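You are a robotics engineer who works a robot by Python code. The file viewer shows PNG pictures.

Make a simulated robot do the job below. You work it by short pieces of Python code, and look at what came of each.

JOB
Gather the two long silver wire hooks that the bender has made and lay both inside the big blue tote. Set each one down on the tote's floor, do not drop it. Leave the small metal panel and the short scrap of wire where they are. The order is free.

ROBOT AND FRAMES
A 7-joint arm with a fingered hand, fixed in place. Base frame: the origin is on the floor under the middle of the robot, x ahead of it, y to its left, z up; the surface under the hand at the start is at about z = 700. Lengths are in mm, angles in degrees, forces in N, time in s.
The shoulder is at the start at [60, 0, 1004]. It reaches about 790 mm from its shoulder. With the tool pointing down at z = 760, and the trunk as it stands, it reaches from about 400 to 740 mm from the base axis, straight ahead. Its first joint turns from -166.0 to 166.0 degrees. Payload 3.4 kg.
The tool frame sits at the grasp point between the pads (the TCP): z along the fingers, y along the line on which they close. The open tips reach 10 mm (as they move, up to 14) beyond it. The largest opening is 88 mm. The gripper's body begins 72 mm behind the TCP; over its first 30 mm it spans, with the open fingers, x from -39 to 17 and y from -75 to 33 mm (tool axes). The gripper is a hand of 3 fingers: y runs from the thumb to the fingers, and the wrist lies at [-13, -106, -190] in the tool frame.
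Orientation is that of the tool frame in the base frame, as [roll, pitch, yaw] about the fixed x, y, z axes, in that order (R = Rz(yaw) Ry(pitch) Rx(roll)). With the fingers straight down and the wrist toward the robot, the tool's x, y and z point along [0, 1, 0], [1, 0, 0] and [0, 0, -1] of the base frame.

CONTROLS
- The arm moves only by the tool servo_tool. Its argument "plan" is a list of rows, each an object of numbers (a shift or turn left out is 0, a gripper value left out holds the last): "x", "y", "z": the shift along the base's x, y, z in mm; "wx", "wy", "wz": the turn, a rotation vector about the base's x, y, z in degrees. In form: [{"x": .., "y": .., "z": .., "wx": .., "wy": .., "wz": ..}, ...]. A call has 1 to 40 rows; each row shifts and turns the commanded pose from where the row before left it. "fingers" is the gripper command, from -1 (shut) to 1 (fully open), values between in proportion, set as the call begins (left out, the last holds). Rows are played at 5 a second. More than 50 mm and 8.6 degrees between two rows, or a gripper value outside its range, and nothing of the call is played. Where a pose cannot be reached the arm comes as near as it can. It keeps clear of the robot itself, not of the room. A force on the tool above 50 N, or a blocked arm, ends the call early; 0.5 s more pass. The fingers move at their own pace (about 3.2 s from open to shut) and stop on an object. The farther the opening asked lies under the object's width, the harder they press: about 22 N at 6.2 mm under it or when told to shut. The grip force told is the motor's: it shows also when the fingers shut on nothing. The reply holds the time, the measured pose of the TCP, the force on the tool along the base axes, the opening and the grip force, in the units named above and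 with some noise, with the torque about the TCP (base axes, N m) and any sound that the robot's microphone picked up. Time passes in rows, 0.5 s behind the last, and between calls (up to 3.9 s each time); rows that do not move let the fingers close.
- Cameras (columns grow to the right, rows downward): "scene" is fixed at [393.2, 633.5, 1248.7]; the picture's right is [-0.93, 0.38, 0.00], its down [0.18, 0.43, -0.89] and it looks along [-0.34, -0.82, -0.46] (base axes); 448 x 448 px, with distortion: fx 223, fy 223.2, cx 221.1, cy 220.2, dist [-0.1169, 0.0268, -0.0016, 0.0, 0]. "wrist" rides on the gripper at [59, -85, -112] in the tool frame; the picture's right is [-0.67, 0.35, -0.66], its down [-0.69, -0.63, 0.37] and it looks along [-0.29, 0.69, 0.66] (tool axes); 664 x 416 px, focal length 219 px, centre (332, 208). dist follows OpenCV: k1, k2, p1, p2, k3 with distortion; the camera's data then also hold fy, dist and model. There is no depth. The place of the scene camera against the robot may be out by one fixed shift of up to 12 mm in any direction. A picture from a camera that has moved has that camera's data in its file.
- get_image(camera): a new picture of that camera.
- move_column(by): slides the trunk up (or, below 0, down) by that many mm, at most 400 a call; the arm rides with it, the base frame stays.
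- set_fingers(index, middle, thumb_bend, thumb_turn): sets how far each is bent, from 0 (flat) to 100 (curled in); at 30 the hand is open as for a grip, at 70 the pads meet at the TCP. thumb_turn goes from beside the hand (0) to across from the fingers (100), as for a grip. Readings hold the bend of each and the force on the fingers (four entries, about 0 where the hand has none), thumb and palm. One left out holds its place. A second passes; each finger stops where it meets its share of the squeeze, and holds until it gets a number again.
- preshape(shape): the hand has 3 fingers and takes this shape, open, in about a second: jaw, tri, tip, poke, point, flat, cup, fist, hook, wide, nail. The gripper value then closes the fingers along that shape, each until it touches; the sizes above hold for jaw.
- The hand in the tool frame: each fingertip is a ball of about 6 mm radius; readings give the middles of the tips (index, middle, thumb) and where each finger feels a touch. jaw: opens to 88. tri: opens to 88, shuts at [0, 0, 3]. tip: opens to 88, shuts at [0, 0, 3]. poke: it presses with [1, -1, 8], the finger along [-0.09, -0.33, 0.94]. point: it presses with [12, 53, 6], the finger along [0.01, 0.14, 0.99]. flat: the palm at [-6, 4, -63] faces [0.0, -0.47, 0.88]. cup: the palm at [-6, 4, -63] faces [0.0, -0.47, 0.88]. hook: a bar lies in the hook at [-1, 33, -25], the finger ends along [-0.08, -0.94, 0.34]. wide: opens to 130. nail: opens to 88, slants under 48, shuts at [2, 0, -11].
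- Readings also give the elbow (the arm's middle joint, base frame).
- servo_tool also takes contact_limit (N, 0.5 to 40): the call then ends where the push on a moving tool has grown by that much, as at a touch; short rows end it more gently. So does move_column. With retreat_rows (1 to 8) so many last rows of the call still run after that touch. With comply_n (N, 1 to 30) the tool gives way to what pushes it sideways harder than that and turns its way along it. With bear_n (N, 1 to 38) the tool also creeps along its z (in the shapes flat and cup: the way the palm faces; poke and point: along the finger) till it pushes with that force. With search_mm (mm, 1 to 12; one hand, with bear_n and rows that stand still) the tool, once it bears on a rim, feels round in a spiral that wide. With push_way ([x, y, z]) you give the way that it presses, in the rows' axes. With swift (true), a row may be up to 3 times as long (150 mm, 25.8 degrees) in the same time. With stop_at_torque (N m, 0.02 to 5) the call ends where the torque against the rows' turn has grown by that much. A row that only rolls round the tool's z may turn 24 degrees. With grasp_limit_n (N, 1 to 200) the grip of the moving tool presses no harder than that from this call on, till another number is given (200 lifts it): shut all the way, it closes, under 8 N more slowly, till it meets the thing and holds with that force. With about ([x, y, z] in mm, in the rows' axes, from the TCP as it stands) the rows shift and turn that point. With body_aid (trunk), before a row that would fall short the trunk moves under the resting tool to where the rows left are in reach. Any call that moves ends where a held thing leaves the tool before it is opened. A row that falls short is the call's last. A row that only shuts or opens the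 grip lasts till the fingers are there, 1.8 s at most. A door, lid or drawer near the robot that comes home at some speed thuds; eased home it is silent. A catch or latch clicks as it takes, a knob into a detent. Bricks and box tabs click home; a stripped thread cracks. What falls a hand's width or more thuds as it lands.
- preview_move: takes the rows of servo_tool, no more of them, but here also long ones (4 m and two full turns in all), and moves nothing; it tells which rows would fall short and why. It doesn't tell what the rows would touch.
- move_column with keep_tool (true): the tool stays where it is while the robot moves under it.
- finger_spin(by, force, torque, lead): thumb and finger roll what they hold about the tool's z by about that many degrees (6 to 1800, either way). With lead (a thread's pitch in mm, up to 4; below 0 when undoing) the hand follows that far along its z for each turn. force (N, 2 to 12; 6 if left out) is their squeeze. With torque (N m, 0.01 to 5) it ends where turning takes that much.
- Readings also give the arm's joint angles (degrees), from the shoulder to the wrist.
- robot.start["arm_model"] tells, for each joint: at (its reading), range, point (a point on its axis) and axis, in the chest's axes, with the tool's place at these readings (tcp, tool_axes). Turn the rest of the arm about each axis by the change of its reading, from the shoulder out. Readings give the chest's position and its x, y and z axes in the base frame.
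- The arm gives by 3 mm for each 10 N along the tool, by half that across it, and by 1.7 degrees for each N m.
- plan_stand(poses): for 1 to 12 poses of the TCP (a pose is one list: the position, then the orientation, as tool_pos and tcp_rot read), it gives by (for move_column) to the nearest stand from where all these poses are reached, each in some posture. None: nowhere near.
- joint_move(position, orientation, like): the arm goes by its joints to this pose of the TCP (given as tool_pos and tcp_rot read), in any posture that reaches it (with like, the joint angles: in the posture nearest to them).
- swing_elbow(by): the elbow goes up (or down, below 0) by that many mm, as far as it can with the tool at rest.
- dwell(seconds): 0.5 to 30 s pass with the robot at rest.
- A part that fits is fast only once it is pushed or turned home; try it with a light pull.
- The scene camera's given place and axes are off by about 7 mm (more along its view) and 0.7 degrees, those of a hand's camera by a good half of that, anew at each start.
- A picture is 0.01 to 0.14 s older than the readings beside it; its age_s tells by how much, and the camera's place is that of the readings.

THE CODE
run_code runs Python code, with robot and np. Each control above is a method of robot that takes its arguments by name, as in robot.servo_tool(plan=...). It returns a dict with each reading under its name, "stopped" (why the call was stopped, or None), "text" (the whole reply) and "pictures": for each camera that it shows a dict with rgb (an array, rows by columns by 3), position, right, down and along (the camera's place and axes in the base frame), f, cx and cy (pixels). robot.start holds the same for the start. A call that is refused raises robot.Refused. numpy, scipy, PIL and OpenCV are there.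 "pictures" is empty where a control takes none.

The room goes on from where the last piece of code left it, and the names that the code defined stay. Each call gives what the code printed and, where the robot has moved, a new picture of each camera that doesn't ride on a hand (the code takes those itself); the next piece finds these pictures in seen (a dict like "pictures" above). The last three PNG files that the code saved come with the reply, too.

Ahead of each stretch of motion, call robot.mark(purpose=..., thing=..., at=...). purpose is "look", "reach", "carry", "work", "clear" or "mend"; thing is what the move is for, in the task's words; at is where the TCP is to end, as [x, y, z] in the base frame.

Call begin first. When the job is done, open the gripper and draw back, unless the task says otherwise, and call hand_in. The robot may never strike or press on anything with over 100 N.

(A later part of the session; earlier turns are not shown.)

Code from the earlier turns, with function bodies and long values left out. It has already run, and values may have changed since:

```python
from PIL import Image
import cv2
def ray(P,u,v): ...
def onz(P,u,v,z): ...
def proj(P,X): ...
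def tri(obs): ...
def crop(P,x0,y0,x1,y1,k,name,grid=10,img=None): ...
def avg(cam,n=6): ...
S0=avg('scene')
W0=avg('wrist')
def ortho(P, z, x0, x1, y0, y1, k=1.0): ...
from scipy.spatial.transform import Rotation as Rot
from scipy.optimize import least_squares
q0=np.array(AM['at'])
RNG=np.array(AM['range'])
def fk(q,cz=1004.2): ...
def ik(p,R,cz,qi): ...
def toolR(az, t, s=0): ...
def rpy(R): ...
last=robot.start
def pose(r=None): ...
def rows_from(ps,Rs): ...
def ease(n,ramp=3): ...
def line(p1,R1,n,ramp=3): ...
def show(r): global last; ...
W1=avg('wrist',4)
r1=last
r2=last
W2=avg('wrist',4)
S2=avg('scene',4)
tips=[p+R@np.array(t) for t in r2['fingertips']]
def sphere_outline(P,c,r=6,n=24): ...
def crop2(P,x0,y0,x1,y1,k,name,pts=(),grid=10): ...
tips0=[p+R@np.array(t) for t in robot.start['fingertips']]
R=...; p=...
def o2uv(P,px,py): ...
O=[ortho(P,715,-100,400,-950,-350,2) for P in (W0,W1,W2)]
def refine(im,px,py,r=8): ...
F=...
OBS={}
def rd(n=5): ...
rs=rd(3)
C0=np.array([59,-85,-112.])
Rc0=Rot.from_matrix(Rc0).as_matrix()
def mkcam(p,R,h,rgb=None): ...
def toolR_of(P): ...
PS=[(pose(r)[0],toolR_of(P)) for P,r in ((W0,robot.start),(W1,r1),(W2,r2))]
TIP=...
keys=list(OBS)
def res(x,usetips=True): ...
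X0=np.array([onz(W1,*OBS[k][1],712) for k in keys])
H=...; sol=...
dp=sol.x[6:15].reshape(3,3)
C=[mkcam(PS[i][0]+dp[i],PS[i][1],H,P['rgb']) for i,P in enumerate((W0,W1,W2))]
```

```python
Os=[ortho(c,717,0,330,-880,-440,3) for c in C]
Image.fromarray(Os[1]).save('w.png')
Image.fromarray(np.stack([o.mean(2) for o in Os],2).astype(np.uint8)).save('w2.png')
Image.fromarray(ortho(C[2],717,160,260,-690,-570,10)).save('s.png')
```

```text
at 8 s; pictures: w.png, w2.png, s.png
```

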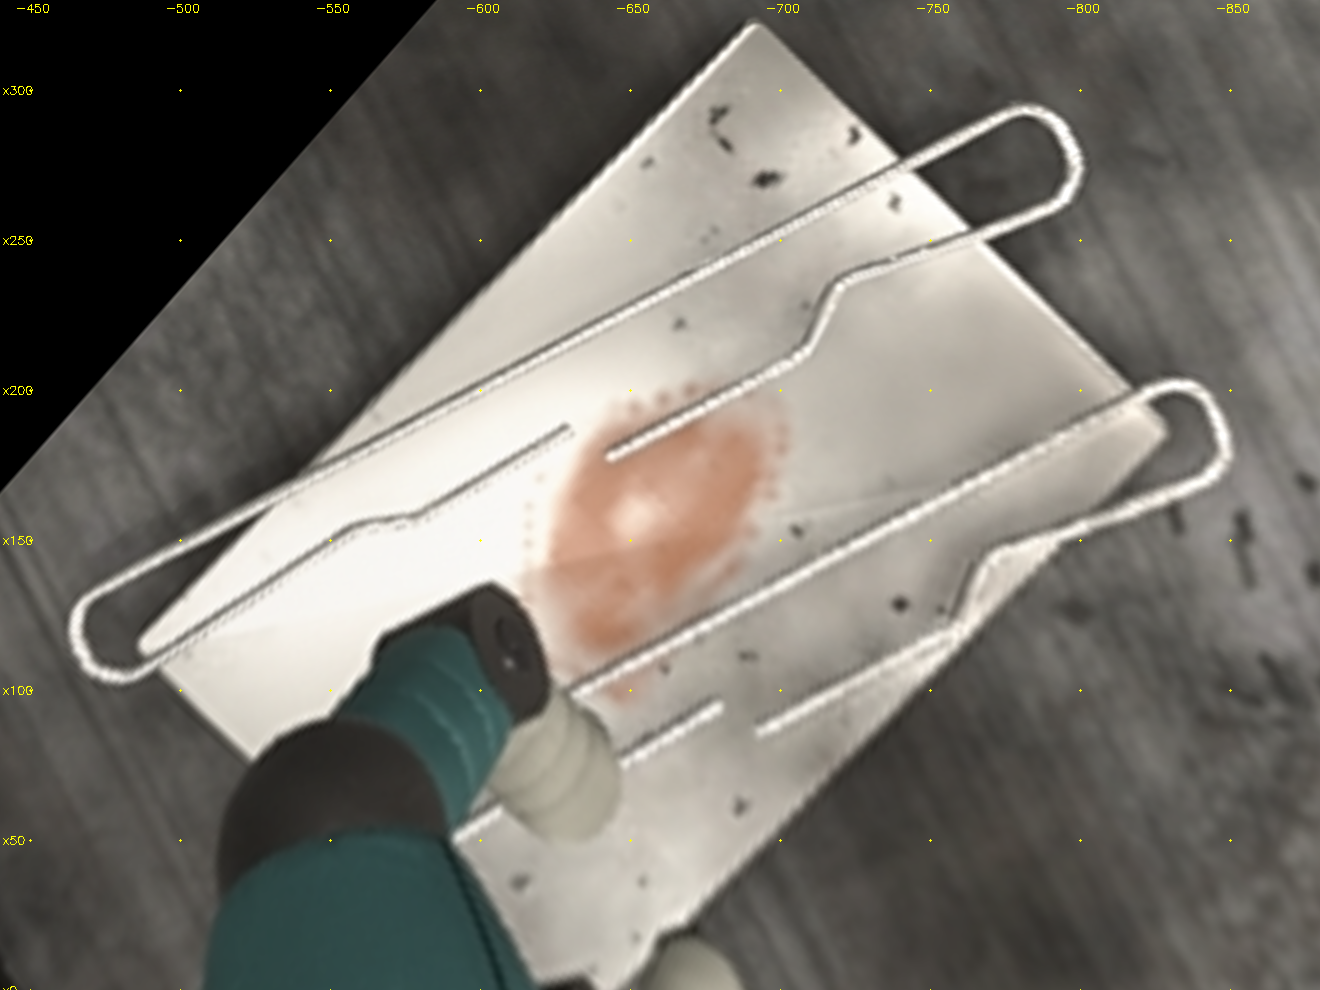

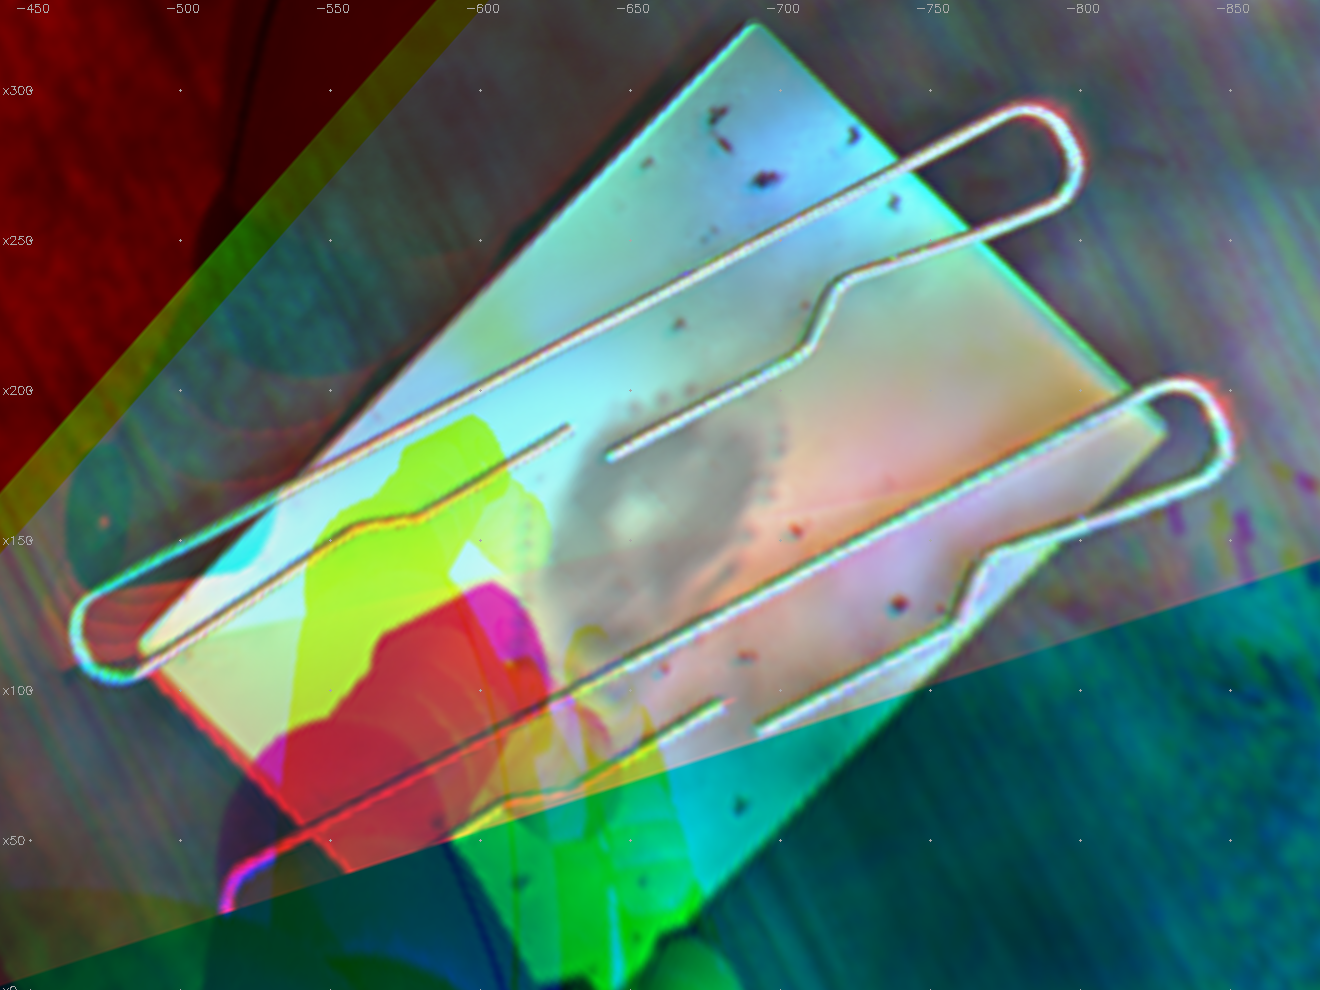

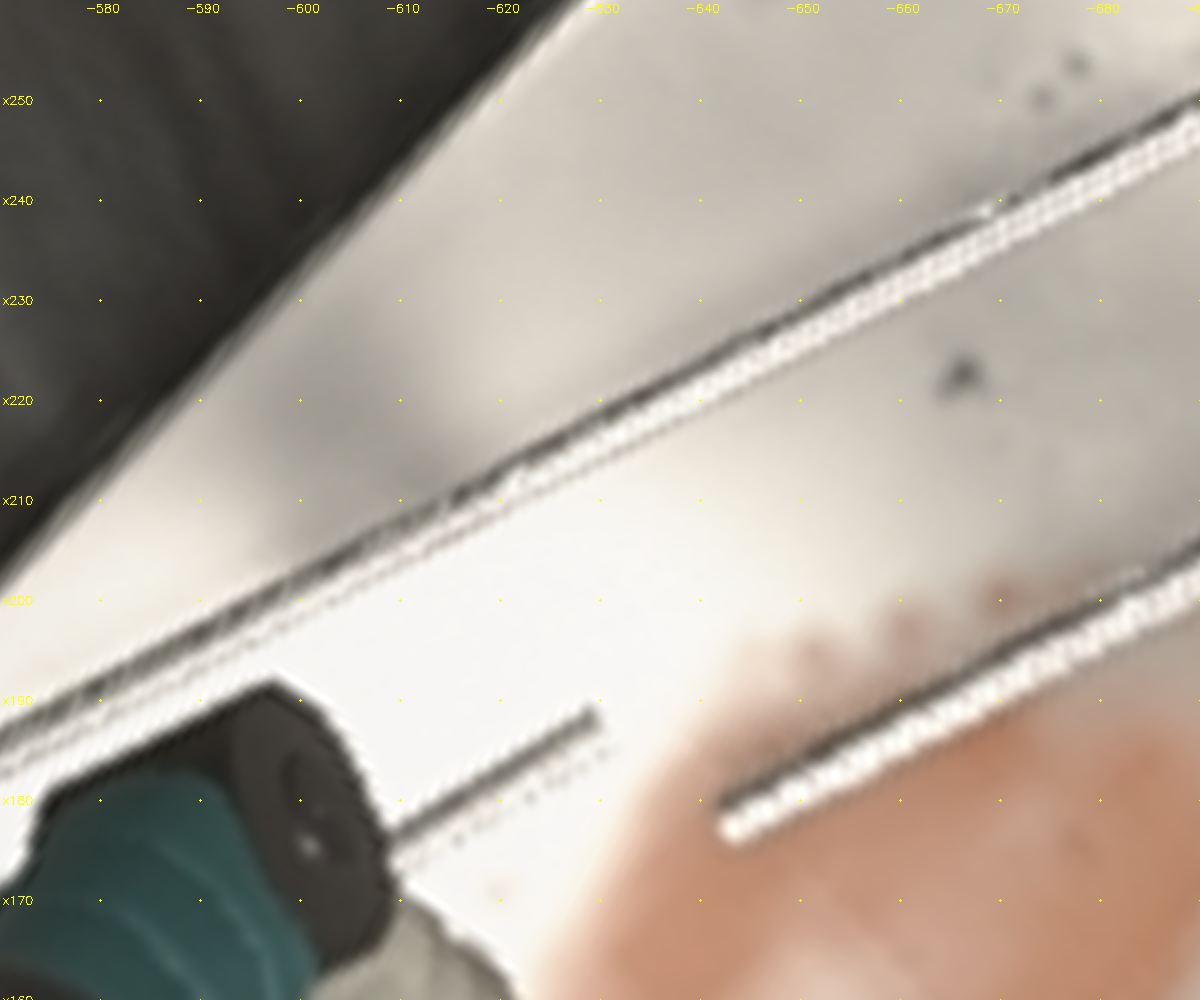

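```python
hp=np.array([(570,430),(415,519),(355,528),(140,673),(120,680),(95,672),(78,648),(76,620),(90,597),(1010,113),(1030,108),(1055,118),(1073,148),(1076,180),(1058,205),(842,283),(806,350),(608,457)],float)
HA=np.stack([330-hp[:,1]/3,-440-hp[:,0]/3,np.full(len(hp),717.)],1)
L=np.linalg.norm(np.diff(HA,axis=0),axis=1);comA=((HA[1:]+HA[:-1])/2*L[:,None]).sum(0)/L.sum()
s0=np.array([184.8,-570,717]);s1=np.array([248.0,-690,717]);dA=(s1-s0)/np.linalg.norm(s1-s0)
gA=s0+dA*((comA-s0)@dA);azA=np.degrees(np.arctan2(dA[1],dA[0]))-90
print(L.sum(),comA,gA,azA)
HL=(HA-gA)@toolR(azA,0)  # hook in level grasp frame
print(HL.min(0),HL.max(0))
c=mkcam(np.zeros(3),np.eye(3),H);d=ray(c,305.5,281);print('thumb IP',c['position']+d*(8-c['position'][0])/d[0])
def dline(P,uv,a,b):
    r=ray(P,*uv);n=np.cross(a-P['position'],b-P['position']);n/=np.linalg.norm(n);return 220*(r@n)
def tote(x):
    cx,cy,a,L,W,zr,ins,zf=x;d=np.array([np.cos(a),np.sin(a),0]);n=np.array([-d[1],d[0],0]);c=np.array([cx,cy,0])
    rim={(i,j):c+i*n*W/2+j*d*L/2+[0,0,zr] for i in(-1,1) for j in (-1,1)}
    fl={(i,j):c+i*n*(W/2-ins)+j*d*(L/2-ins)+[0,0,zf] for i in(-1,1) for j in (-1,1)};return rim,fl,c,d,n
def rt(x):
    rim,fl,*_=tote(x);o=[]
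    for k,uv in (((1,-1),(107,315)),((1,1),(51.5,240)),((-1,1),(111,218)),((-1,-1),(182.5,267.5))): o+=list(proj(S0,rim[k])[0]-uv)
    o+=list(proj(S0,fl[(-1,1)])[0]-(114.5,239));o+=[dline(S0,(67,258.5),fl[(-1,1)],fl[(1,1)]),dline(S0,(163.5,277),fl[(-1,1)],fl[(-1,-1)])]
    o+=[dline(C[0],uv,rim[(1,1)],rim[(1,-1)]) for uv in[(232,92),(300,135),(360,171.5)]]+[dline(C[0],uv,rim[(-1,-1)],rim[(1,-1)]) for uv in [(222,100),(210,130)]]
    o+=[dline(C[0],uv,fl[(1,1)],fl[(1,-1)]) for uv in[(215,127.5),(253,147),(336,189.5)]];return np.array(o)
st=least_squares(rt,[595,-480,-1.1,790,385,550,15,400]);print(st.x,np.degrees(st.x[2]),st.fun)
RIM,FL,TC,D,N=tote(st.x);print(RIM,FL)
nd=lambda p:np.array([p@N,p@D,p[2]])
print({k:nd(v) for k,v in RIM.items()},{k:nd(v) for k,v in FL.items()})
for nm,a,b in [('bolt',(245,143),(159.5,240)),('plate',(185,112),(186,224.5)),('bolt2',(232.5,147),(163.5,243))]:
    X,e=tri([(C[0],*a),(S0,*b)]);print(nm,X,nd(X),e)
print('belt end',[nd(onz(C[0],*uv,690)) for uv in [(255,166),(325,198)]])
print('estop',[nd(onz(S0,*uv,690)) for uv in [(163,246),(169,251),(181,246),(174,241)]])
TIPOFF=np.array([2,0,-11.])
for t in (10,12,14,17):
    R=toolR(azA,t);p=gA+[0,0,3.5]-R@TIPOFF;print(t,p,ik(p,R,869,np.array(last['joint angles'])))
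```

```text
782.1235997582535 [ 199.4 -632.3  717. ] [ 213.7 -624.8  717. ] -152.22571880056864
[-186.9    1.     0. ] [184.2  40.2   0. ]
thumb IP [  8.  -35.3 -21. ]
[ 597.2 -489.3   -1.1  794.6  389.7  546.5   14.9  389.7] -63.38186569217156 [-0.5 -0.3  0.2  0.  -0.4  0.3  0.3 -0.2 -0.  -0.4  0.3 -0.1  0.3 -0.3
  0.4  0.   0.2  0.1  0.  -0.2]
{(-1, -1): array([ 245. , -221.4,  546.5]), (-1, 1): array([ 601. , -931.8,  546.5]), (1, -1): array([593.3, -46.9, 546.5]), (1, 1): array([ 949.3, -757.2,  546.5])} {(-1, -1): array([ 265. , -228.1,  389.7]), (-1, 1): array([ 607.6, -911.8,  389.7]), (1, -1): array([586.7, -66.8, 389.7]), (1, 1): array([ 929.4, -750.6,  389.7])}
{(-1, -1): array([119.8, 307.7, 546.5]), (-1, 1): array([ 119.8, 1102.3,  546.5]), (1, -1): array([509.5, 307.7, 546.5]), (1, 1): array([ 509.5, 1102.3,  546.5])} {(-1, -1): array([134.7, 322.6, 389.7]), (-1, 1): array([ 134.7, 1087.4,  389.7]), (1, -1): array([494.6, 322.6, 389.7]), (1, 1): array([ 494.6, 1087.4,  389.7])}
bolt [ 333.  -237.1  716.2] [191.5 361.2 716.2] [0.2818608746675443, 0.28186087466753185]
plate [ 220.8 -187.4  798.2] [113.4 266.5 798.2] [3.2221029745658027, 3.222102974565659]
bolt2 [ 317.8 -227.7  701.9] [182.1 345.9 701.9] [0.5012097982492023, 0.5012097982491286]
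belt end [array([172.6, 396.6, 690. ]), array([173.3, 578.6, 690. ])]
estop [array([188.4, 344.3, 690. ]), array([193.9, 293.2, 690. ]), array([134.4, 284. , 690. ]), array([129.5, 340. , 690. ])]
10 [ 213.6 -624.7  709.3] (array([ 65.6,  80.2, -11.8,  13.8, -25.4,  74.8,  93.5]), np.float64(4.986518036860936))
12 [ 213.8 -625.1  709.3] (array([ 65.5,  79.5, -11.7,  15.3, -25.7,  73. ,  95. ]), np.float64(0.07336630876595716))
14 [ 214.  -625.4  709.3] (array([ 63.7,  71.7, -12.4,  30.4, -26.9,  65.1,  99.5]), np.float64(0.0026258786991776206))
17 [ 214.3 -625.9  709.4] (array([ 62.5,  66.9, -12.9,  40. , -28.5,  58.6, 104. ]), np.float64(0.001945365509696001))
at 8 s; pictures: none, as the robot has not moved
```

```python
M_nd=np.stack([N,D,[0,0,1]],1)
def dbox(P,lo,hi): return np.linalg.norm(np.maximum(0,np.maximum(np.array(lo)-P,P-np.array(hi))),axis=1)
BOX={'near':([120,308,380],[510,323,548]),'right':([494,308,380],[510,1102,548]),'left':([120,308,380],[135,1102,548]),
'conv':([-1500,340,595],[210,1110,718]),'estop':([125,282,620],[196,345,695]),'plate':([-1500,262,760],[118,300,802]),'plate2':([-1500,290,700],[118,370,770])}
def body(q,cz):
    p,R,J=fk(q,cz);S=[]
    def seg(a,b,r0,r1,nm,n=8):
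        for s in np.linspace(0,1,n): S.append((a+(b-a)*s,r0+(r1-r0)*s,nm))
    seg(J[1],J[3],55,55,'upper');seg(J[3],J[4],58,50,'elbow',4);seg(J[4],J[5],48,42,'fore');seg(J[5],p+R@np.array([-13,-50,-110]),45,38,'wrist',4)
    seg(p+R@np.array([-8,-30,-90]),p+R@np.array([0,25,-55]),30,25,'hand',4);S.append((p+R@np.array([62,-92,-120]),25,'cam'))
    return S
def clear(q,cz,top=3):
    S=body(q,cz);P=np.array([s[0] for s in S])@M_nd;r=np.array([s[1] for s in S]);o=[]
    for k,(lo,hi) in BOX.items():
        d=dbox(P,lo,hi)-r;i=d.argmin();o.append((round(float(d[i])),k,S[i][2]))
    return sorted(o)[:top]
HLd=np.vstack([np.linspace(HL[i],HL[i+1],6) for i in range(len(HL)-1)])
def hookclear(g,az):
    P=(g+HLd@toolR(az,0).T)@M_nd;return round(min(P[:,0].min()-210,494-P[:,0].max(),P[:,1].min()-323))
def ik3(p,R,cz,qi,q3):
    def f(q):
        P,Q,_=fk(q,cz); return np.r_[P-p,300*Rot.from_matrix(Q@R.T).as_rotvec(),0.002*(q-qi),0.3*(q[2]-q3)]
    r=least_squares(f,np.clip(qi,RNG[:,0]+.1,RNG[:,1]-.1),bounds=(RNG[:,0],RNG[:,1]),max_nfev=30); return r.x,np.linalg.norm(r.fun[:6])
print('pick',clear(ik3(gA+[0,0,-8],toolR(azA,17),869,np.array(last['joint angles']),-63)[0],869,4))
for az in (-125,-112,-100):
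  for n_,d_ in ((350,510),(350,550),(350,600)):
    for cz in (869,800):
      o=[]
      for q3 in (0,-60):
        g=N*n_+D*d_+[0,0,392];q,e=ik3(g+[0,0,-8],toolR(az,17),cz,np.array([25,90,q3,50,-30,50,120.]),q3);o.append((round(q[3]),round(e),clear(q,cz,2)))
      print(az,n_,d_,cz,hookclear(g,az),o)
```

```text
pick [(19, 'conv', 'hand'), (49, 'plate', 'upper'), (83, 'plate2', 'elbow'), (159, 'estop', 'elbow')]
-125 350 510 869 28 [(14, 22, [(19, 'near', 'fore'), (21, 'estop', 'elbow')]), (14, 22, [(16, 'near', 'fore'), (31, 'estop', 'elbow')])]
-125 350 510 800 28 [(31, 0, [(22, 'estop', 'elbow'), (24, 'near', 'fore')]), (31, 0, [(10, 'near', 'fore'), (27, 'right', 'cam')])]
-125 350 550 869 28 [(14, 45, [(8, 'estop', 'elbow'), (33, 'conv', 'elbow')]), (14, 45, [(18, 'estop', 'elbow'), (35, 'near', 'fore')])]
-125 350 550 800 28 [(14, 18, [(4, 'estop', 'elbow'), (34, 'near', 'fore')]), (14, 18, [(11, 'estop', 'elbow'), (26, 'near', 'fore')])]
-125 350 600 869 28 [(14, 75, [(-5, 'estop', 'elbow'), (13, 'conv', 'elbow')]), (14, 75, [(3, 'estop', 'elbow'), (32, 'conv', 'fore')])]
-125 350 600 800 28 [(14, 48, [(-13, 'estop', 'elbow'), (14, 'conv', 'elbow')]), (14, 48, [(-6, 'estop', 'elbow'), (33, 'conv', 'elbow')])]
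-112 350 510 869 -1 [(14, 3, [(15, 'estop', 'elbow'), (15, 'near', 'fore')]), (15, 3, [(12, 'near', 'fore'), (29, 'estop', 'elbow')])]
-112 350 510 800 -1 [(51, 0, [(20, 'near', 'fore'), (34, 'right', 'cam')]), (51, 0, [(5, 'near', 'fore'), (34, 'right', 'cam')])]
-112 350 550 869 -1 [(14, 26, [(0, 'estop', 'elbow'), (27, 'conv', 'elbow')]), (14, 26, [(12, 'estop', 'elbow'), (30, 'near', 'fore')])]
-112 350 550 800 -1 [(24, 0, [(-2, 'estop', 'elbow'), (29, 'conv', 'elbow')]), (24, 0, [(23, 'near', 'fore'), (25, 'estop', 'elbow')])]
-112 350 600 869 -1 [(14, 58, [(-13, 'estop', 'elbow'), (6, 'conv', 'elbow')]), (14, 58, [(-5, 'estop', 'elbow'), (24, 'conv', 'fore')])]
-112 350 600 800 -1 [(14, 30, [(-19, 'estop', 'elbow'), (6, 'conv', 'elbow')]), (14, 30, [(-12, 'estop', 'elbow'), (27, 'conv', 'elbow')])]
-100 350 510 869 -23 [(39, 0, [(17, 'near', 'fore'), (26, 'estop', 'elbow')]), (39, 0, [(8, 'near', 'fore'), (45, 'right', 'cam')])]
-100 350 510 800 -23 [(61, 0, [(18, 'near', 'wrist'), (36, 'conv', 'elbow')]), (61, 0, [(4, 'near', 'fore'), (45, 'right', 'cam')])]
-100 350 550 869 -23 [(14, 12, [(-9, 'estop', 'elbow'), (18, 'conv', 'fore')]), (14, 12, [(3, 'estop', 'elbow'), (29, 'near', 'fore')])]
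-100 350 550 800 -23 [(44, 0, [(10, 'estop', 'elbow'), (17, 'conv', 'elbow')]), (44, 0, [(22, 'near', 'fore'), (45, 'right', 'cam')])]
-100 350 600 869 -23 [(14, 44, [(-22, 'estop', 'elbow'), (-4, 'conv', 'fore')]), (14, 44, [(-14, 'estop', 'elbow'), (14, 'conv', 'fore')])]
-100 350 600 800 -23 [(14, 15, [(-25, 'estop', 'elbow'), (-4, 'conv', 'elbow')]), (14, 15, [(-19, 'estop', 'elbow'), (17, 'conv', 'elbow')])]
at 8 s; pictures: none, as the robot has not moved
```

```python
def body(q,cz):
    p,R,J=fk(q,cz);S=[]
    def seg(a,b,r0,r1,nm,n=8):
        for s in np.linspace(0,1,n): S.append((a+(b-a)*s,r0+(r1-r0)*s,nm))
    seg(J[1],J[3],42,45,'upper');seg(J[3],J[4],52,38,'elbow',4);seg(J[4],J[5],36,33,'fore');seg(J[5],p+R@np.array([-13,-50,-110]),36,33,'wrist',4)
    seg(p+R@np.array([-8,-30,-90]),p+R@np.array([0,25,-55]),28,22,'hand',4);S.append((p+R@np.array([60,-90,-120]),22,'cam'))
    return S
crop2(S0,170,80,280,240,7,'s.png',np.vstack([sphere_outline(S0,c,r,16) for c,r,_ in body(q0,1004.2)]))
crop2(S2,140,140,270,260,9,'s2.png',np.vstack([sphere_outline(S2,c,r,16) for c,r,_ in body(np.array(r2['joint angles']),868.6)]))
import itertools,time
t0=time.time();out=[]
for az,s,n_,d_,cz in itertools.product((-150,-135,-120),(0,15),(290,320,350,380),(520,550),(869,810,760)):
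    g=N*n_+D*d_+[0,0,392];hc=hookclear(g,az)
    if hc<10: continue
    R=toolR(az,17,s);p=g-R@np.array([2,0,-7.5]);w=p+R@np.array([-13,-106,-190.])
    if np.linalg.norm(w-[60,0,cz])>568: continue
    o=[]
    for q3 in (0,-60):
        q,e=ik3(p,R,cz,np.array([25,90,q3,50,-30,50,120.]),q3);o.append((round(q[3]),round(q[6]),clear(q,cz,1)[0]))
    out.append((min(o[0][2][0],o[1][2][0]),az,s,n_,d_,cz,hc,o))
for o in sorted(out,reverse=True): print(o)
```

```text
(30, -120, 15, 350, 520, 760, 16, [(55, 131, (30, 'conv', 'elbow')), (55, 90, (49, 'near', 'fore'))])
(29, -120, 15, 350, 520, 810, 16, [(43, 130, (29, 'conv', 'elbow')), (43, 97, (54, 'near', 'fore'))])
(23, -135, 15, 320, 520, 810, 24, [(43, 142, (23, 'conv', 'elbow')), (43, 112, (56, 'near', 'fore'))])
(23, -135, 15, 320, 520, 760, 24, [(55, 142, (23, 'conv', 'elbow')), (55, 106, (51, 'near', 'fore'))])
(22, -120, 15, 380, 520, 760, 19, [(44, 128, (22, 'estop', 'elbow')), (44, 99, (34, 'right', 'cam'))])
(20, -120, 0, 350, 520, 760, 16, [(47, 141, (31, 'estop', 'elbow')), (47, 111, (20, 'near', 'fore'))])
(18, -135, 15, 350, 520, 760, 24, [(44, 140, (18, 'estop', 'elbow')), (44, 113, (50, 'near', 'fore'))])
(17, -135, 0, 320, 520, 760, 24, [(39, 145, (17, 'estop', 'elbow')), (39, 124, (27, 'near', 'fore'))])
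(13, -150, 15, 290, 520, 760, 11, [(53, 152, (13, 'conv', 'elbow')), (53, 120, (56, 'near', 'fore'))])
(12, -150, 15, 290, 520, 810, 11, [(40, 151, (12, 'conv', 'elbow')), (40, 126, (44, 'estop', 'elbow'))])
(9, -150, 15, 320, 520, 760, 11, [(41, 150, (9, 'estop', 'elbow')), (41, 127, (55, 'estop', 'elbow'))])
(-1, -120, 15, 350, 550, 760, 16, [(39, 122, (-1, 'estop', 'elbow')), (39, 96, (41, 'estop', 'elbow'))])
(-5, -135, 15, 320, 550, 760, 25, [(39, 134, (-5, 'estop', 'elbow')), (39, 111, (35, 'estop', 'elbow'))])
(-16, -150, 15, 290, 550, 760, 39, [(35, 144, (-16, 'estop', 'elbow')), (35, 125, (19, 'estop', 'elbow'))])
at 8 s; pictures: s.png, s2.png
```

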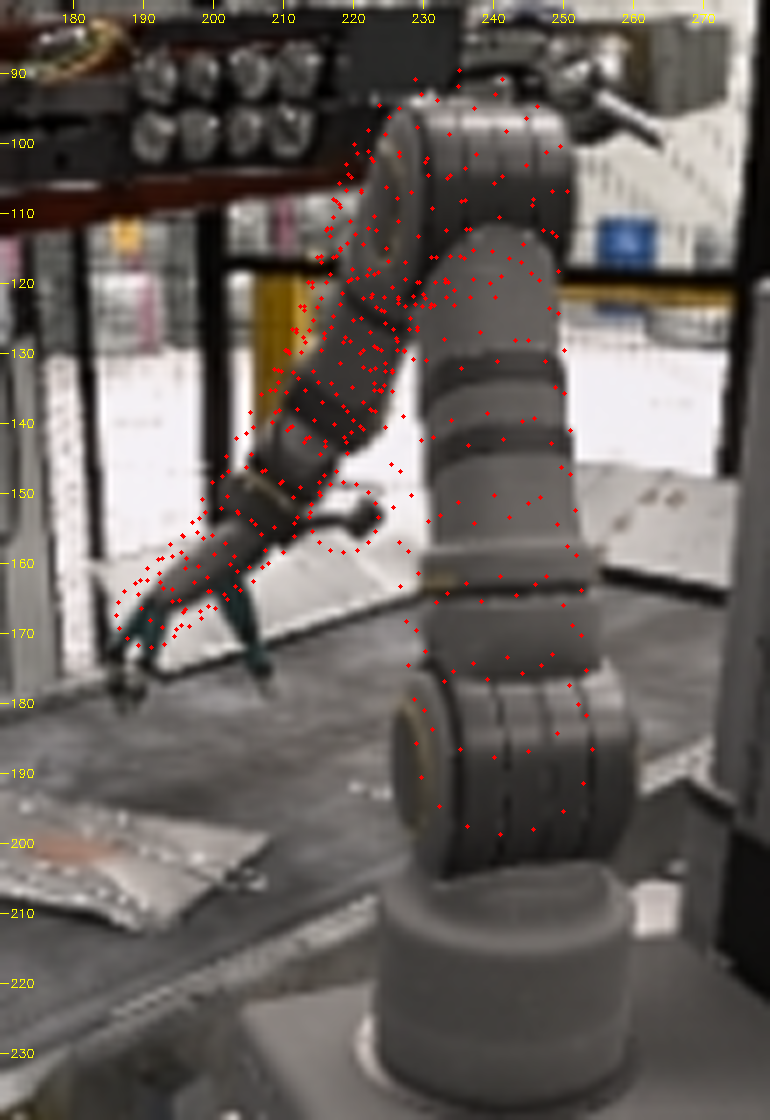

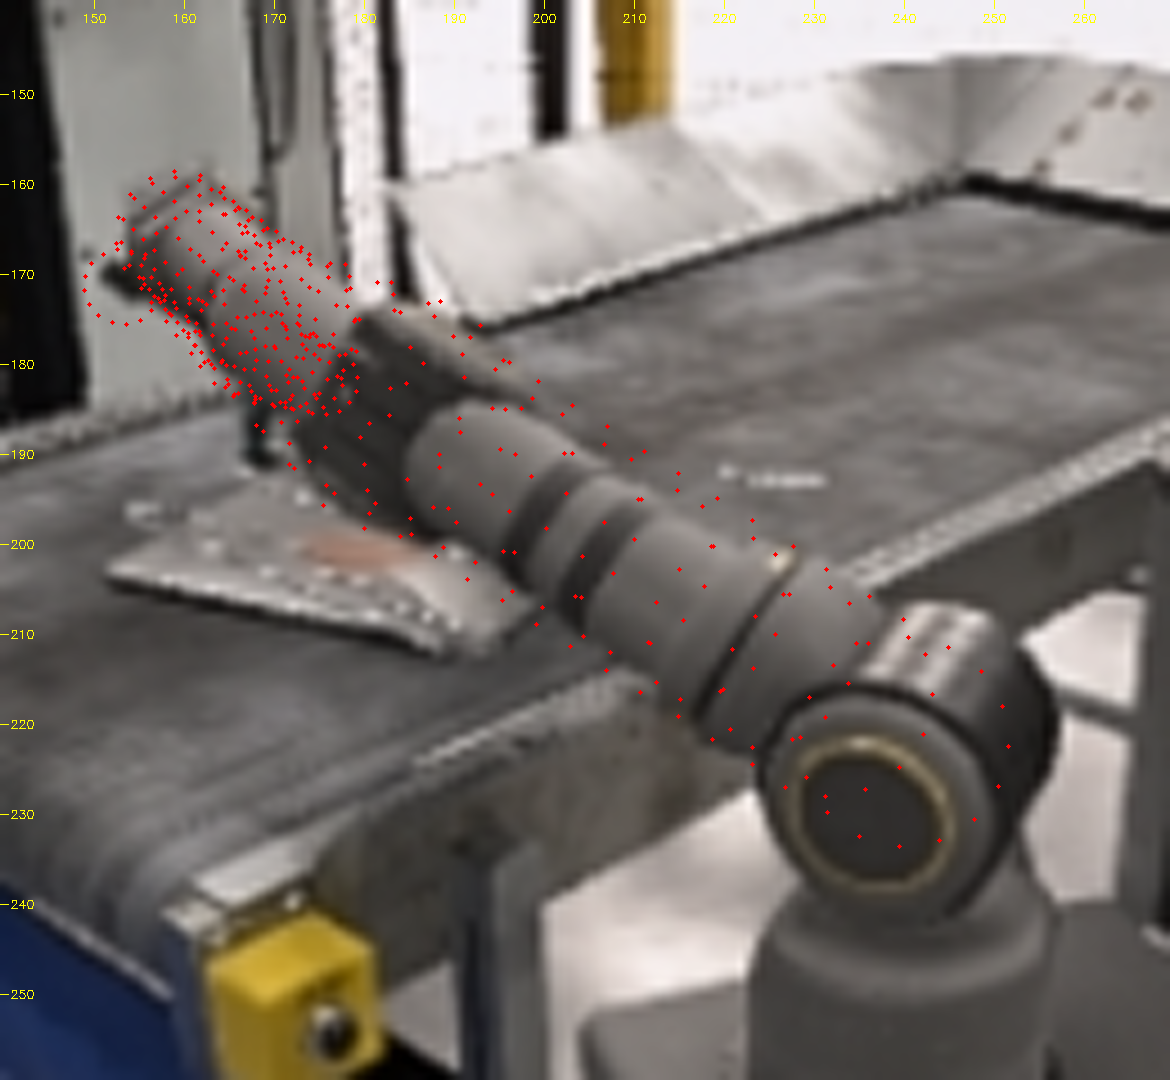

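```python
RA=toolR(azA,17)
pA=gA-RA@np.array([2,-0.3,-7.5]);print(pA)
robot.mark(purpose='reach',thing='first long silver wire hook',at=[float(v) for v in pA])
show(robot.servo_tool(plan=line([pA[0],pA[1],721],RA,6,2)))
def wcam(n=3):
    P=avg('wrist',n);return mkcam(pose()[0],toolR_of(P),H,P['rgb'])
C3=wcam()
def dense(Hk,n=8): return np.vstack([np.linspace(Hk[i],Hk[i+1],max(2,int(np.linalg.norm(Hk[i+1]-Hk[i])/n))) for i in range(len(Hk)-1)])
p,R=pose();tp=[p+R@np.array(t) for t in last['fingertips']];print(tp,(tp[0]+tp[2])/2,clear(np.array(last['joint angles']),last['chest position'][2]))
crop2(C3,240,170,400,330,6,'w.png',np.vstack([proj(C3,dense(HA)),proj(C3,[[t[0],t[1],714.4] for t in (tp[0],tp[2])])]))
Image.fromarray(C3['rgb']).resize((1328,832),Image.LANCZOS).save('w2.png')
```

```text
[ 213.5 -625.2  709.2]
{'stopped': None, 't': 10.2, 'tool_pos': [214.2, -625.4, 718.9], 'tcp_rot': [-179.9, -17.0, -62.3], 'ft_force': [-0.1, 0.0, 0.7], 'ft_torque': [-0.02, -0.01, 0.03], 'width': 17.5, 'grip_force': 0.1, 'shape': 'nail', 'bend': [72.0, 93.0, 50.0, 100.0], 'finger forces': [0.0, 0.0, 0.0, 0.0, 0.0, 0.0], 'fingertips': [[2.1, 14.7, -10.9], [-8.3, -3.1, -39.3], [1.7, -15.3, -10.8]], 'joint angles': [47.9, 75.5, -60.5, 40.9, 23.9, 58.4, 86.9], 'elbow': [208.8, -210.5, 918.5], "joints allow a turn about the tool's z of": [0.0, -140.0], 'trunk travel left (down, up)': [-342.0, 248.0], 'chest position': [0.6, -0.6, 868.7]}
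[array([ 200.6, -631.2,  729.9]), array([ 207.9, -606.8,  754.1]), array([ 227. , -616.9,  729.8])] [ 213.8 -624.1  729.8] [(32, 'conv', 'hand'), (64, 'plate', 'elbow'), (96, 'plate2', 'elbow')]
at 10 s; pictures: scene, w.png, w2.png
```

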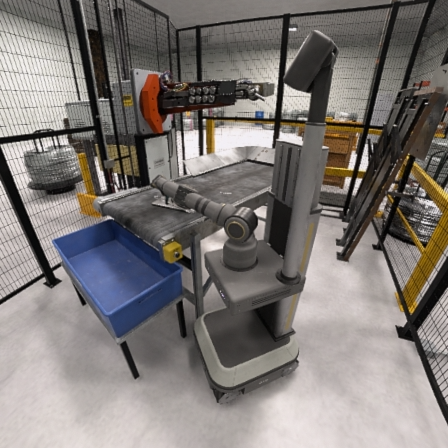

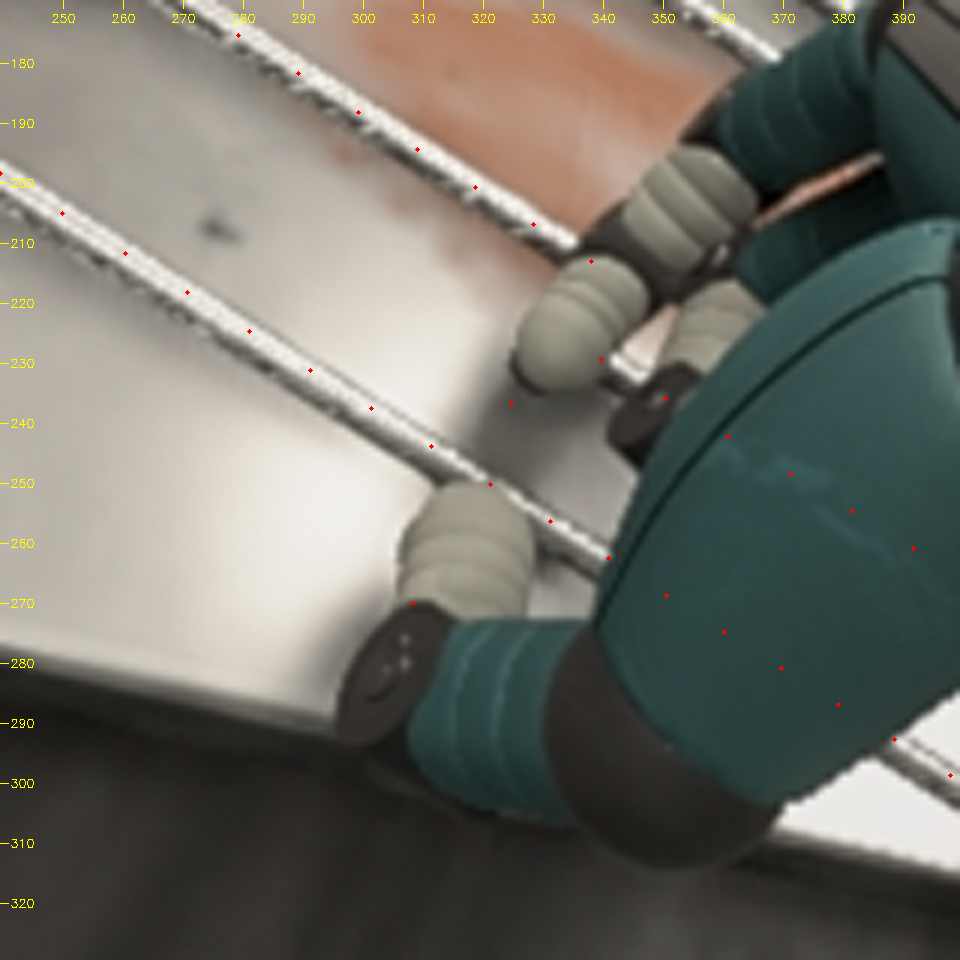

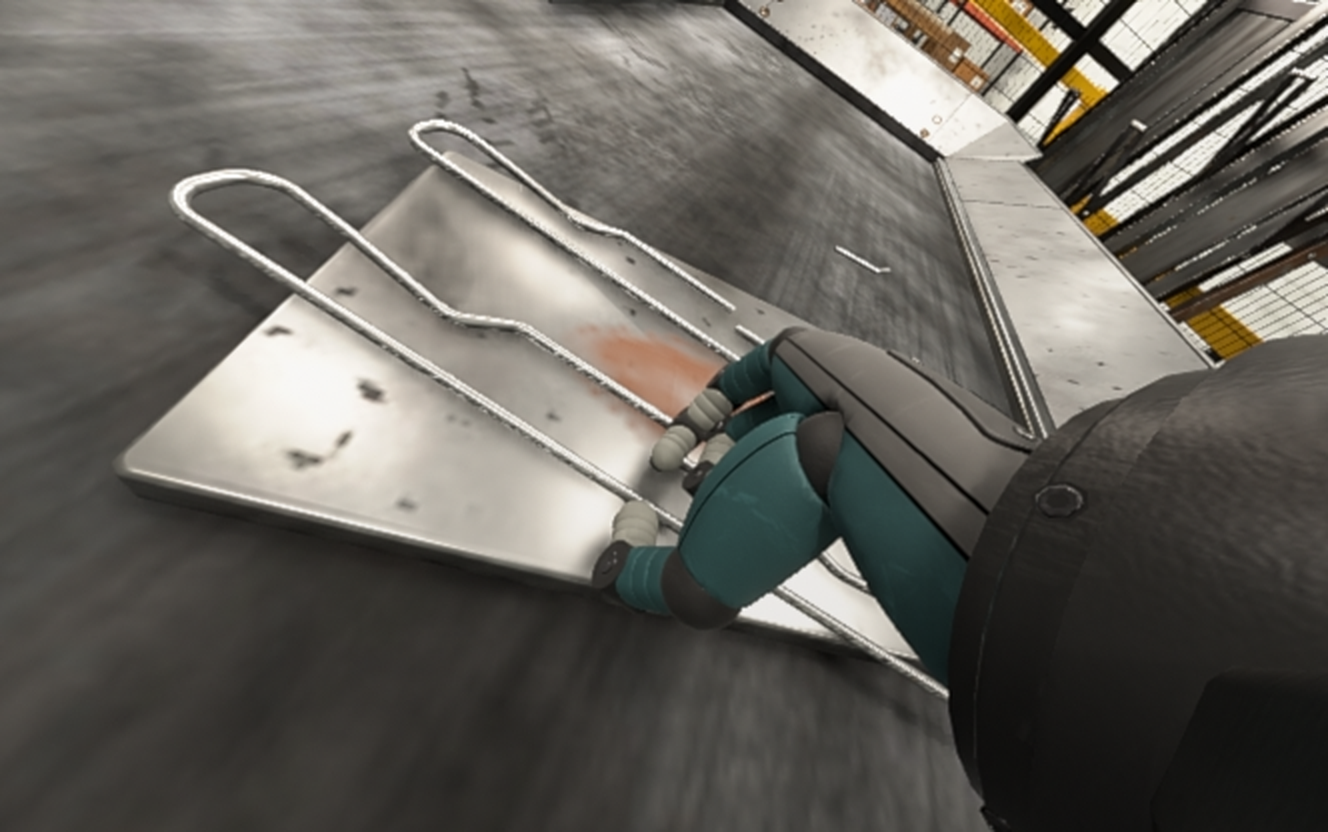

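```python
show(robot.servo_tool(plan=[{'z':-4},{},{},{},{}],bear_n=3,push_way=[0,0,-1]))
print(last['text'][-400:])
if last['ft_force'][2]>1.5 and last['tool_pos'][2]<713:
    show(robot.servo_tool(plan=[{}]*6,fingers=-1,grasp_limit_n=5,bear_n=3,push_way=[0,0,-1]))
C4=wcam()
crop2(C4,240,170,400,330,6,'w.png',proj(C4,dense(HA)))
crop2(C4,0,0,664,416,2,'w2.png',proj(C4,dense(HA,15)),50)
```

```text
{'stopped': None, 't': 11.6, 'tool_pos': [214.7, -624.3, 710.3], 'tcp_rot': [-180.0, -17.2, -62.3], 'ft_force': [-0.1, 0.2, 1.1], 'mean force': [-0.18, -0.41, -0.01], 'ft_torque': [-0.05, 0.04, 0.03], 'width': 17.5, 'grip_force': 0.1, 'shape': 'nail', 'bend': [72.0, 93.0, 50.0, 100.0], 'finger forces': [0.0, 0.0, 0.0, 0.0, 0.0, 0.0], 'fingertips': [[2.1, 14.7, -10.9], [-8.3, -3.1, -39.3], [1.7, -15.3, -10.8]], 'joint angles': [47.7, 76.2, -60.3, 41.6, 24.0, 57.2, 87.3], 'elbow': [209.9, -207.8, 914.2], "joints allow a turn about the tool's z of": [0.0, -140.0], 'trunk travel left (down, up)': [-342.0, 248.0], 'chest position': [0.7, -0.6, 868.7]}
, 0.0, 0.0, 0.0, 0.0]
fingertips: [[2.1, 14.7, -10.9], [-8.3, -3.1, -39.3], [1.7, -15.3, -10.8]]
joint angles: [47.7, 76.2, -60.3, 41.6, 24.0, 57.2, 87.3]
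elbow: [209.9, -207.8, 914.2]
joints allow a turn about the tool's z of: [0.0, -140.0]
trunk travel left (down, up): [-342.0, 248.0]
chest position: [0.7, -0.6, 868.7]
chest axes: [[1.0, 0.0, 0.0004], [0.0, 1.0, 0.0005], [-0.0004, -0.0005, 1.0]]
at 12 s; pictures: scene, w.png, w2.png
```

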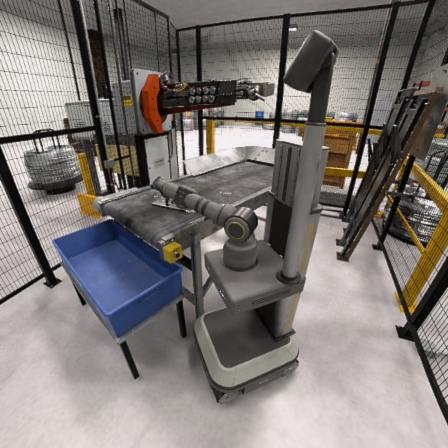

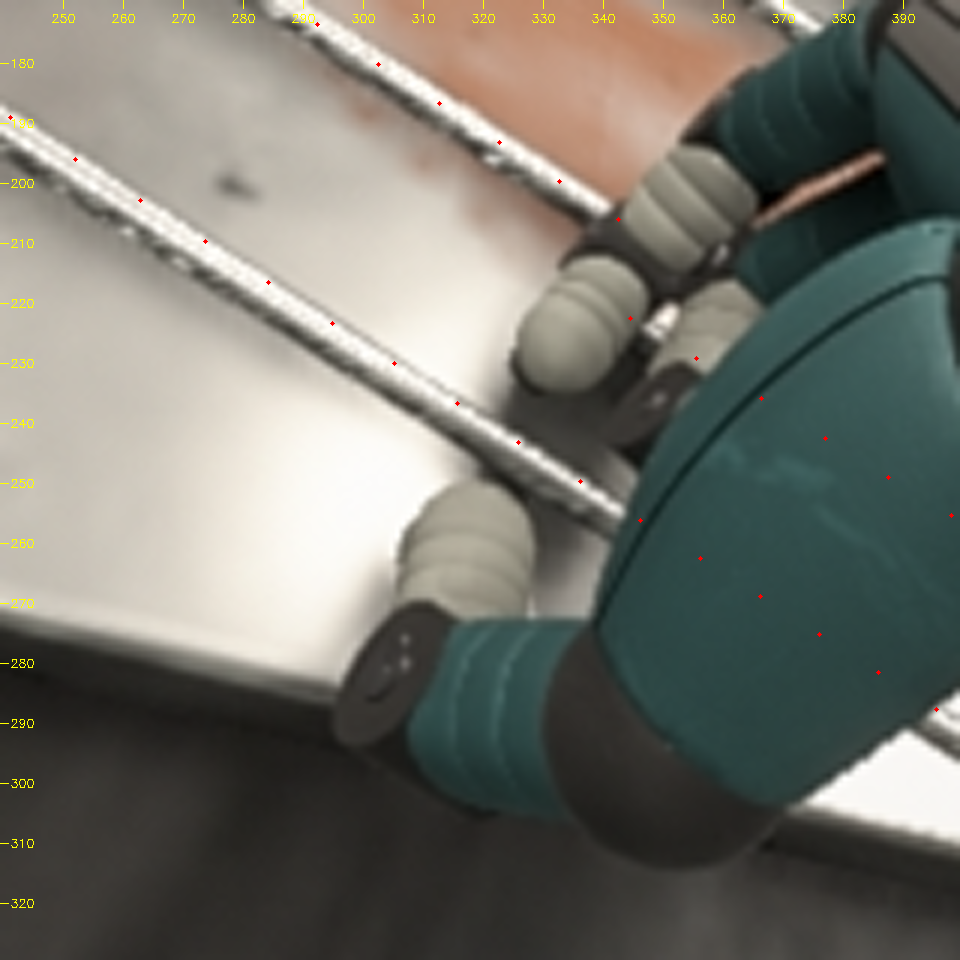

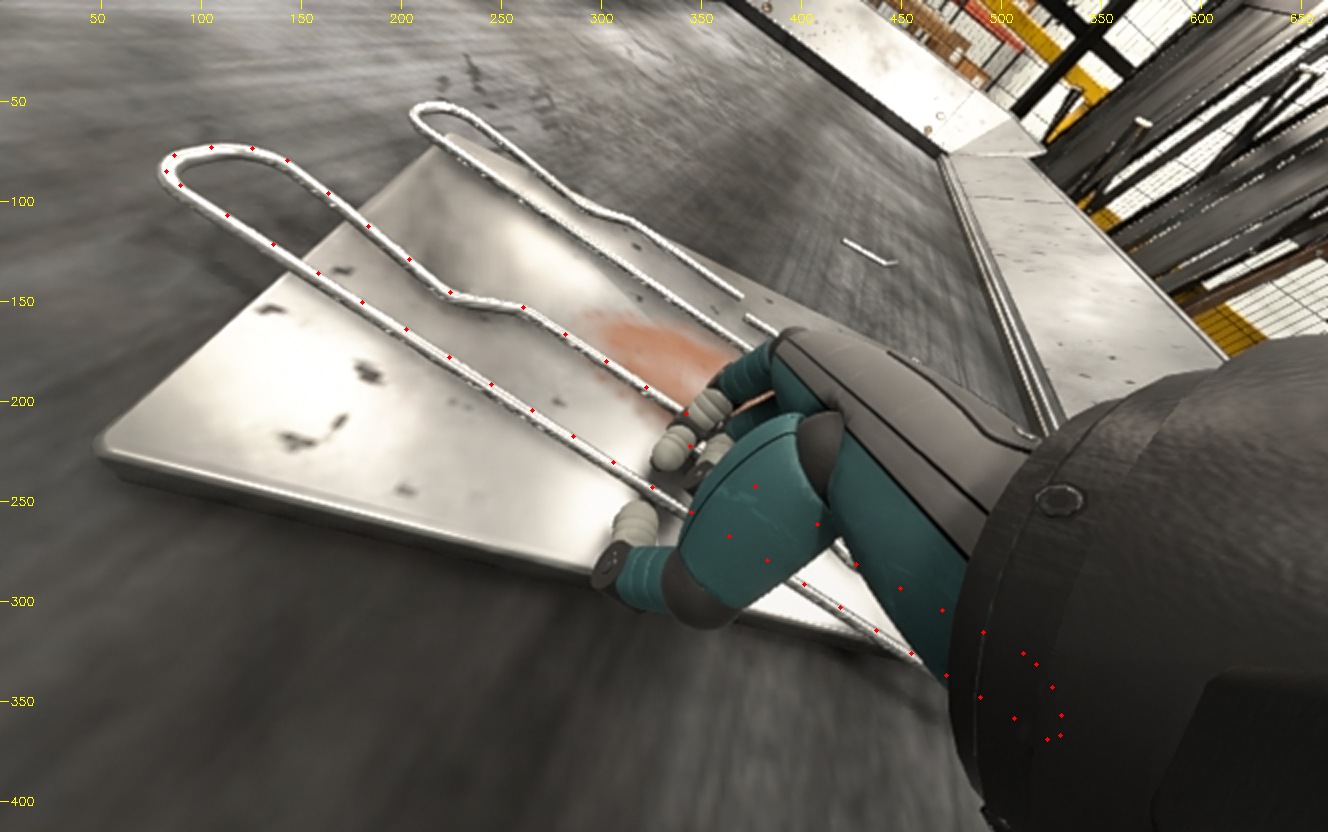

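```python
show(robot.servo_tool(plan=[{'x':-0.6,'y':-0.4},{},{},{},{}],bear_n=3,push_way=[0,0,-1]))
if last['ft_force'][2]>1.5 and sum(last['finger forces'])>1:
    show(robot.servo_tool(plan=[{}]*7,fingers=-1,grasp_limit_n=5,bear_n=3,push_way=[0,0,-1]))
C4=wcam()
crop2(C4,240,170,400,330,6,'w.png',proj(C4,dense(HA)))
crop2(C4,0,0,664,416,2,'w2.png',proj(C4,dense(HA,15)),50)
```

```text
{'stopped': None, 't': 12.7, 'tool_pos': [214.0, -624.7, 709.5], 'tcp_rot': [179.9, -17.2, -62.3], 'ft_force': [0.4, -1.5, 2.5], 'mean force': [0.51, 0.0, 2.63], 'ft_torque': [0.0, 0.05, 0.05], 'width': 17.7, 'grip_force': 0.2, 'shape': 'nail', 'bend': [72.0, 93.0, 50.0, 100.0], 'finger forces': [2.4, 0.1, 0.1, 0.0, 0.5, 0.1], 'fingertips': [[2.5, 14.0, -10.7], [-8.3, -3.1, -39.3], [1.5, -15.3, -12.0]], 'touch': [[-3.9, 28.3, -15.0], None, [-0.8, -10.9, -4.9]], 'joint angles': [47.8, 76.4, -60.3, 41.4, 24.0, 57.3, 87.4], 'elbow': [209.9, -212.9, 914.7], "joints allow a turn about the tool's z of": [0.0, -140.0], 'trunk travel left (down, up)': [-342.0, 248.0], 'chest position': [0.6, -0.4, 868.8]}
{'stopped': None, 't': 15.4, 'tool_pos': [213.3, -624.8, 708.1], 'tcp_rot': [-180.0, -17.2, -62.3], 'ft_force': [0.1, -0.6, 2.4], 'mean force': [-0.43, -0.3, 2.7], 'ft_torque': [-0.03, 0.0, 0.0], 'width': 2.6, 'grip_force': 5.1, 'shape': 'nail', 'bend': [76.0, 99.0, 50.0, 100.0], 'finger forces': [5.0, 0.1, 0.0, 0.0, 3.8, 0.1], 'fingertips': [[3.6, 4.2, -11.4], [-7.4, -2.4, -48.2], [1.9, -8.7, -12.0]], 'touch': [[0.4, 2.2, -6.2], None, [-0.6, -5.1, -8.8]], 'joint angles': [48.0, 76.5, -60.2, 41.3, 24.0, 57.2, 87.4], 'elbow': [209.2, -212.2, 912.8], "joints allow a turn about the tool's z of": [0.0, -140.0], 'trunk travel left (down, up)': [-342.0, 248.0], 'chest position': [0.5, -0.5, 868.7]}
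at 15 s; pictures: scene, w.png, w2.png
```

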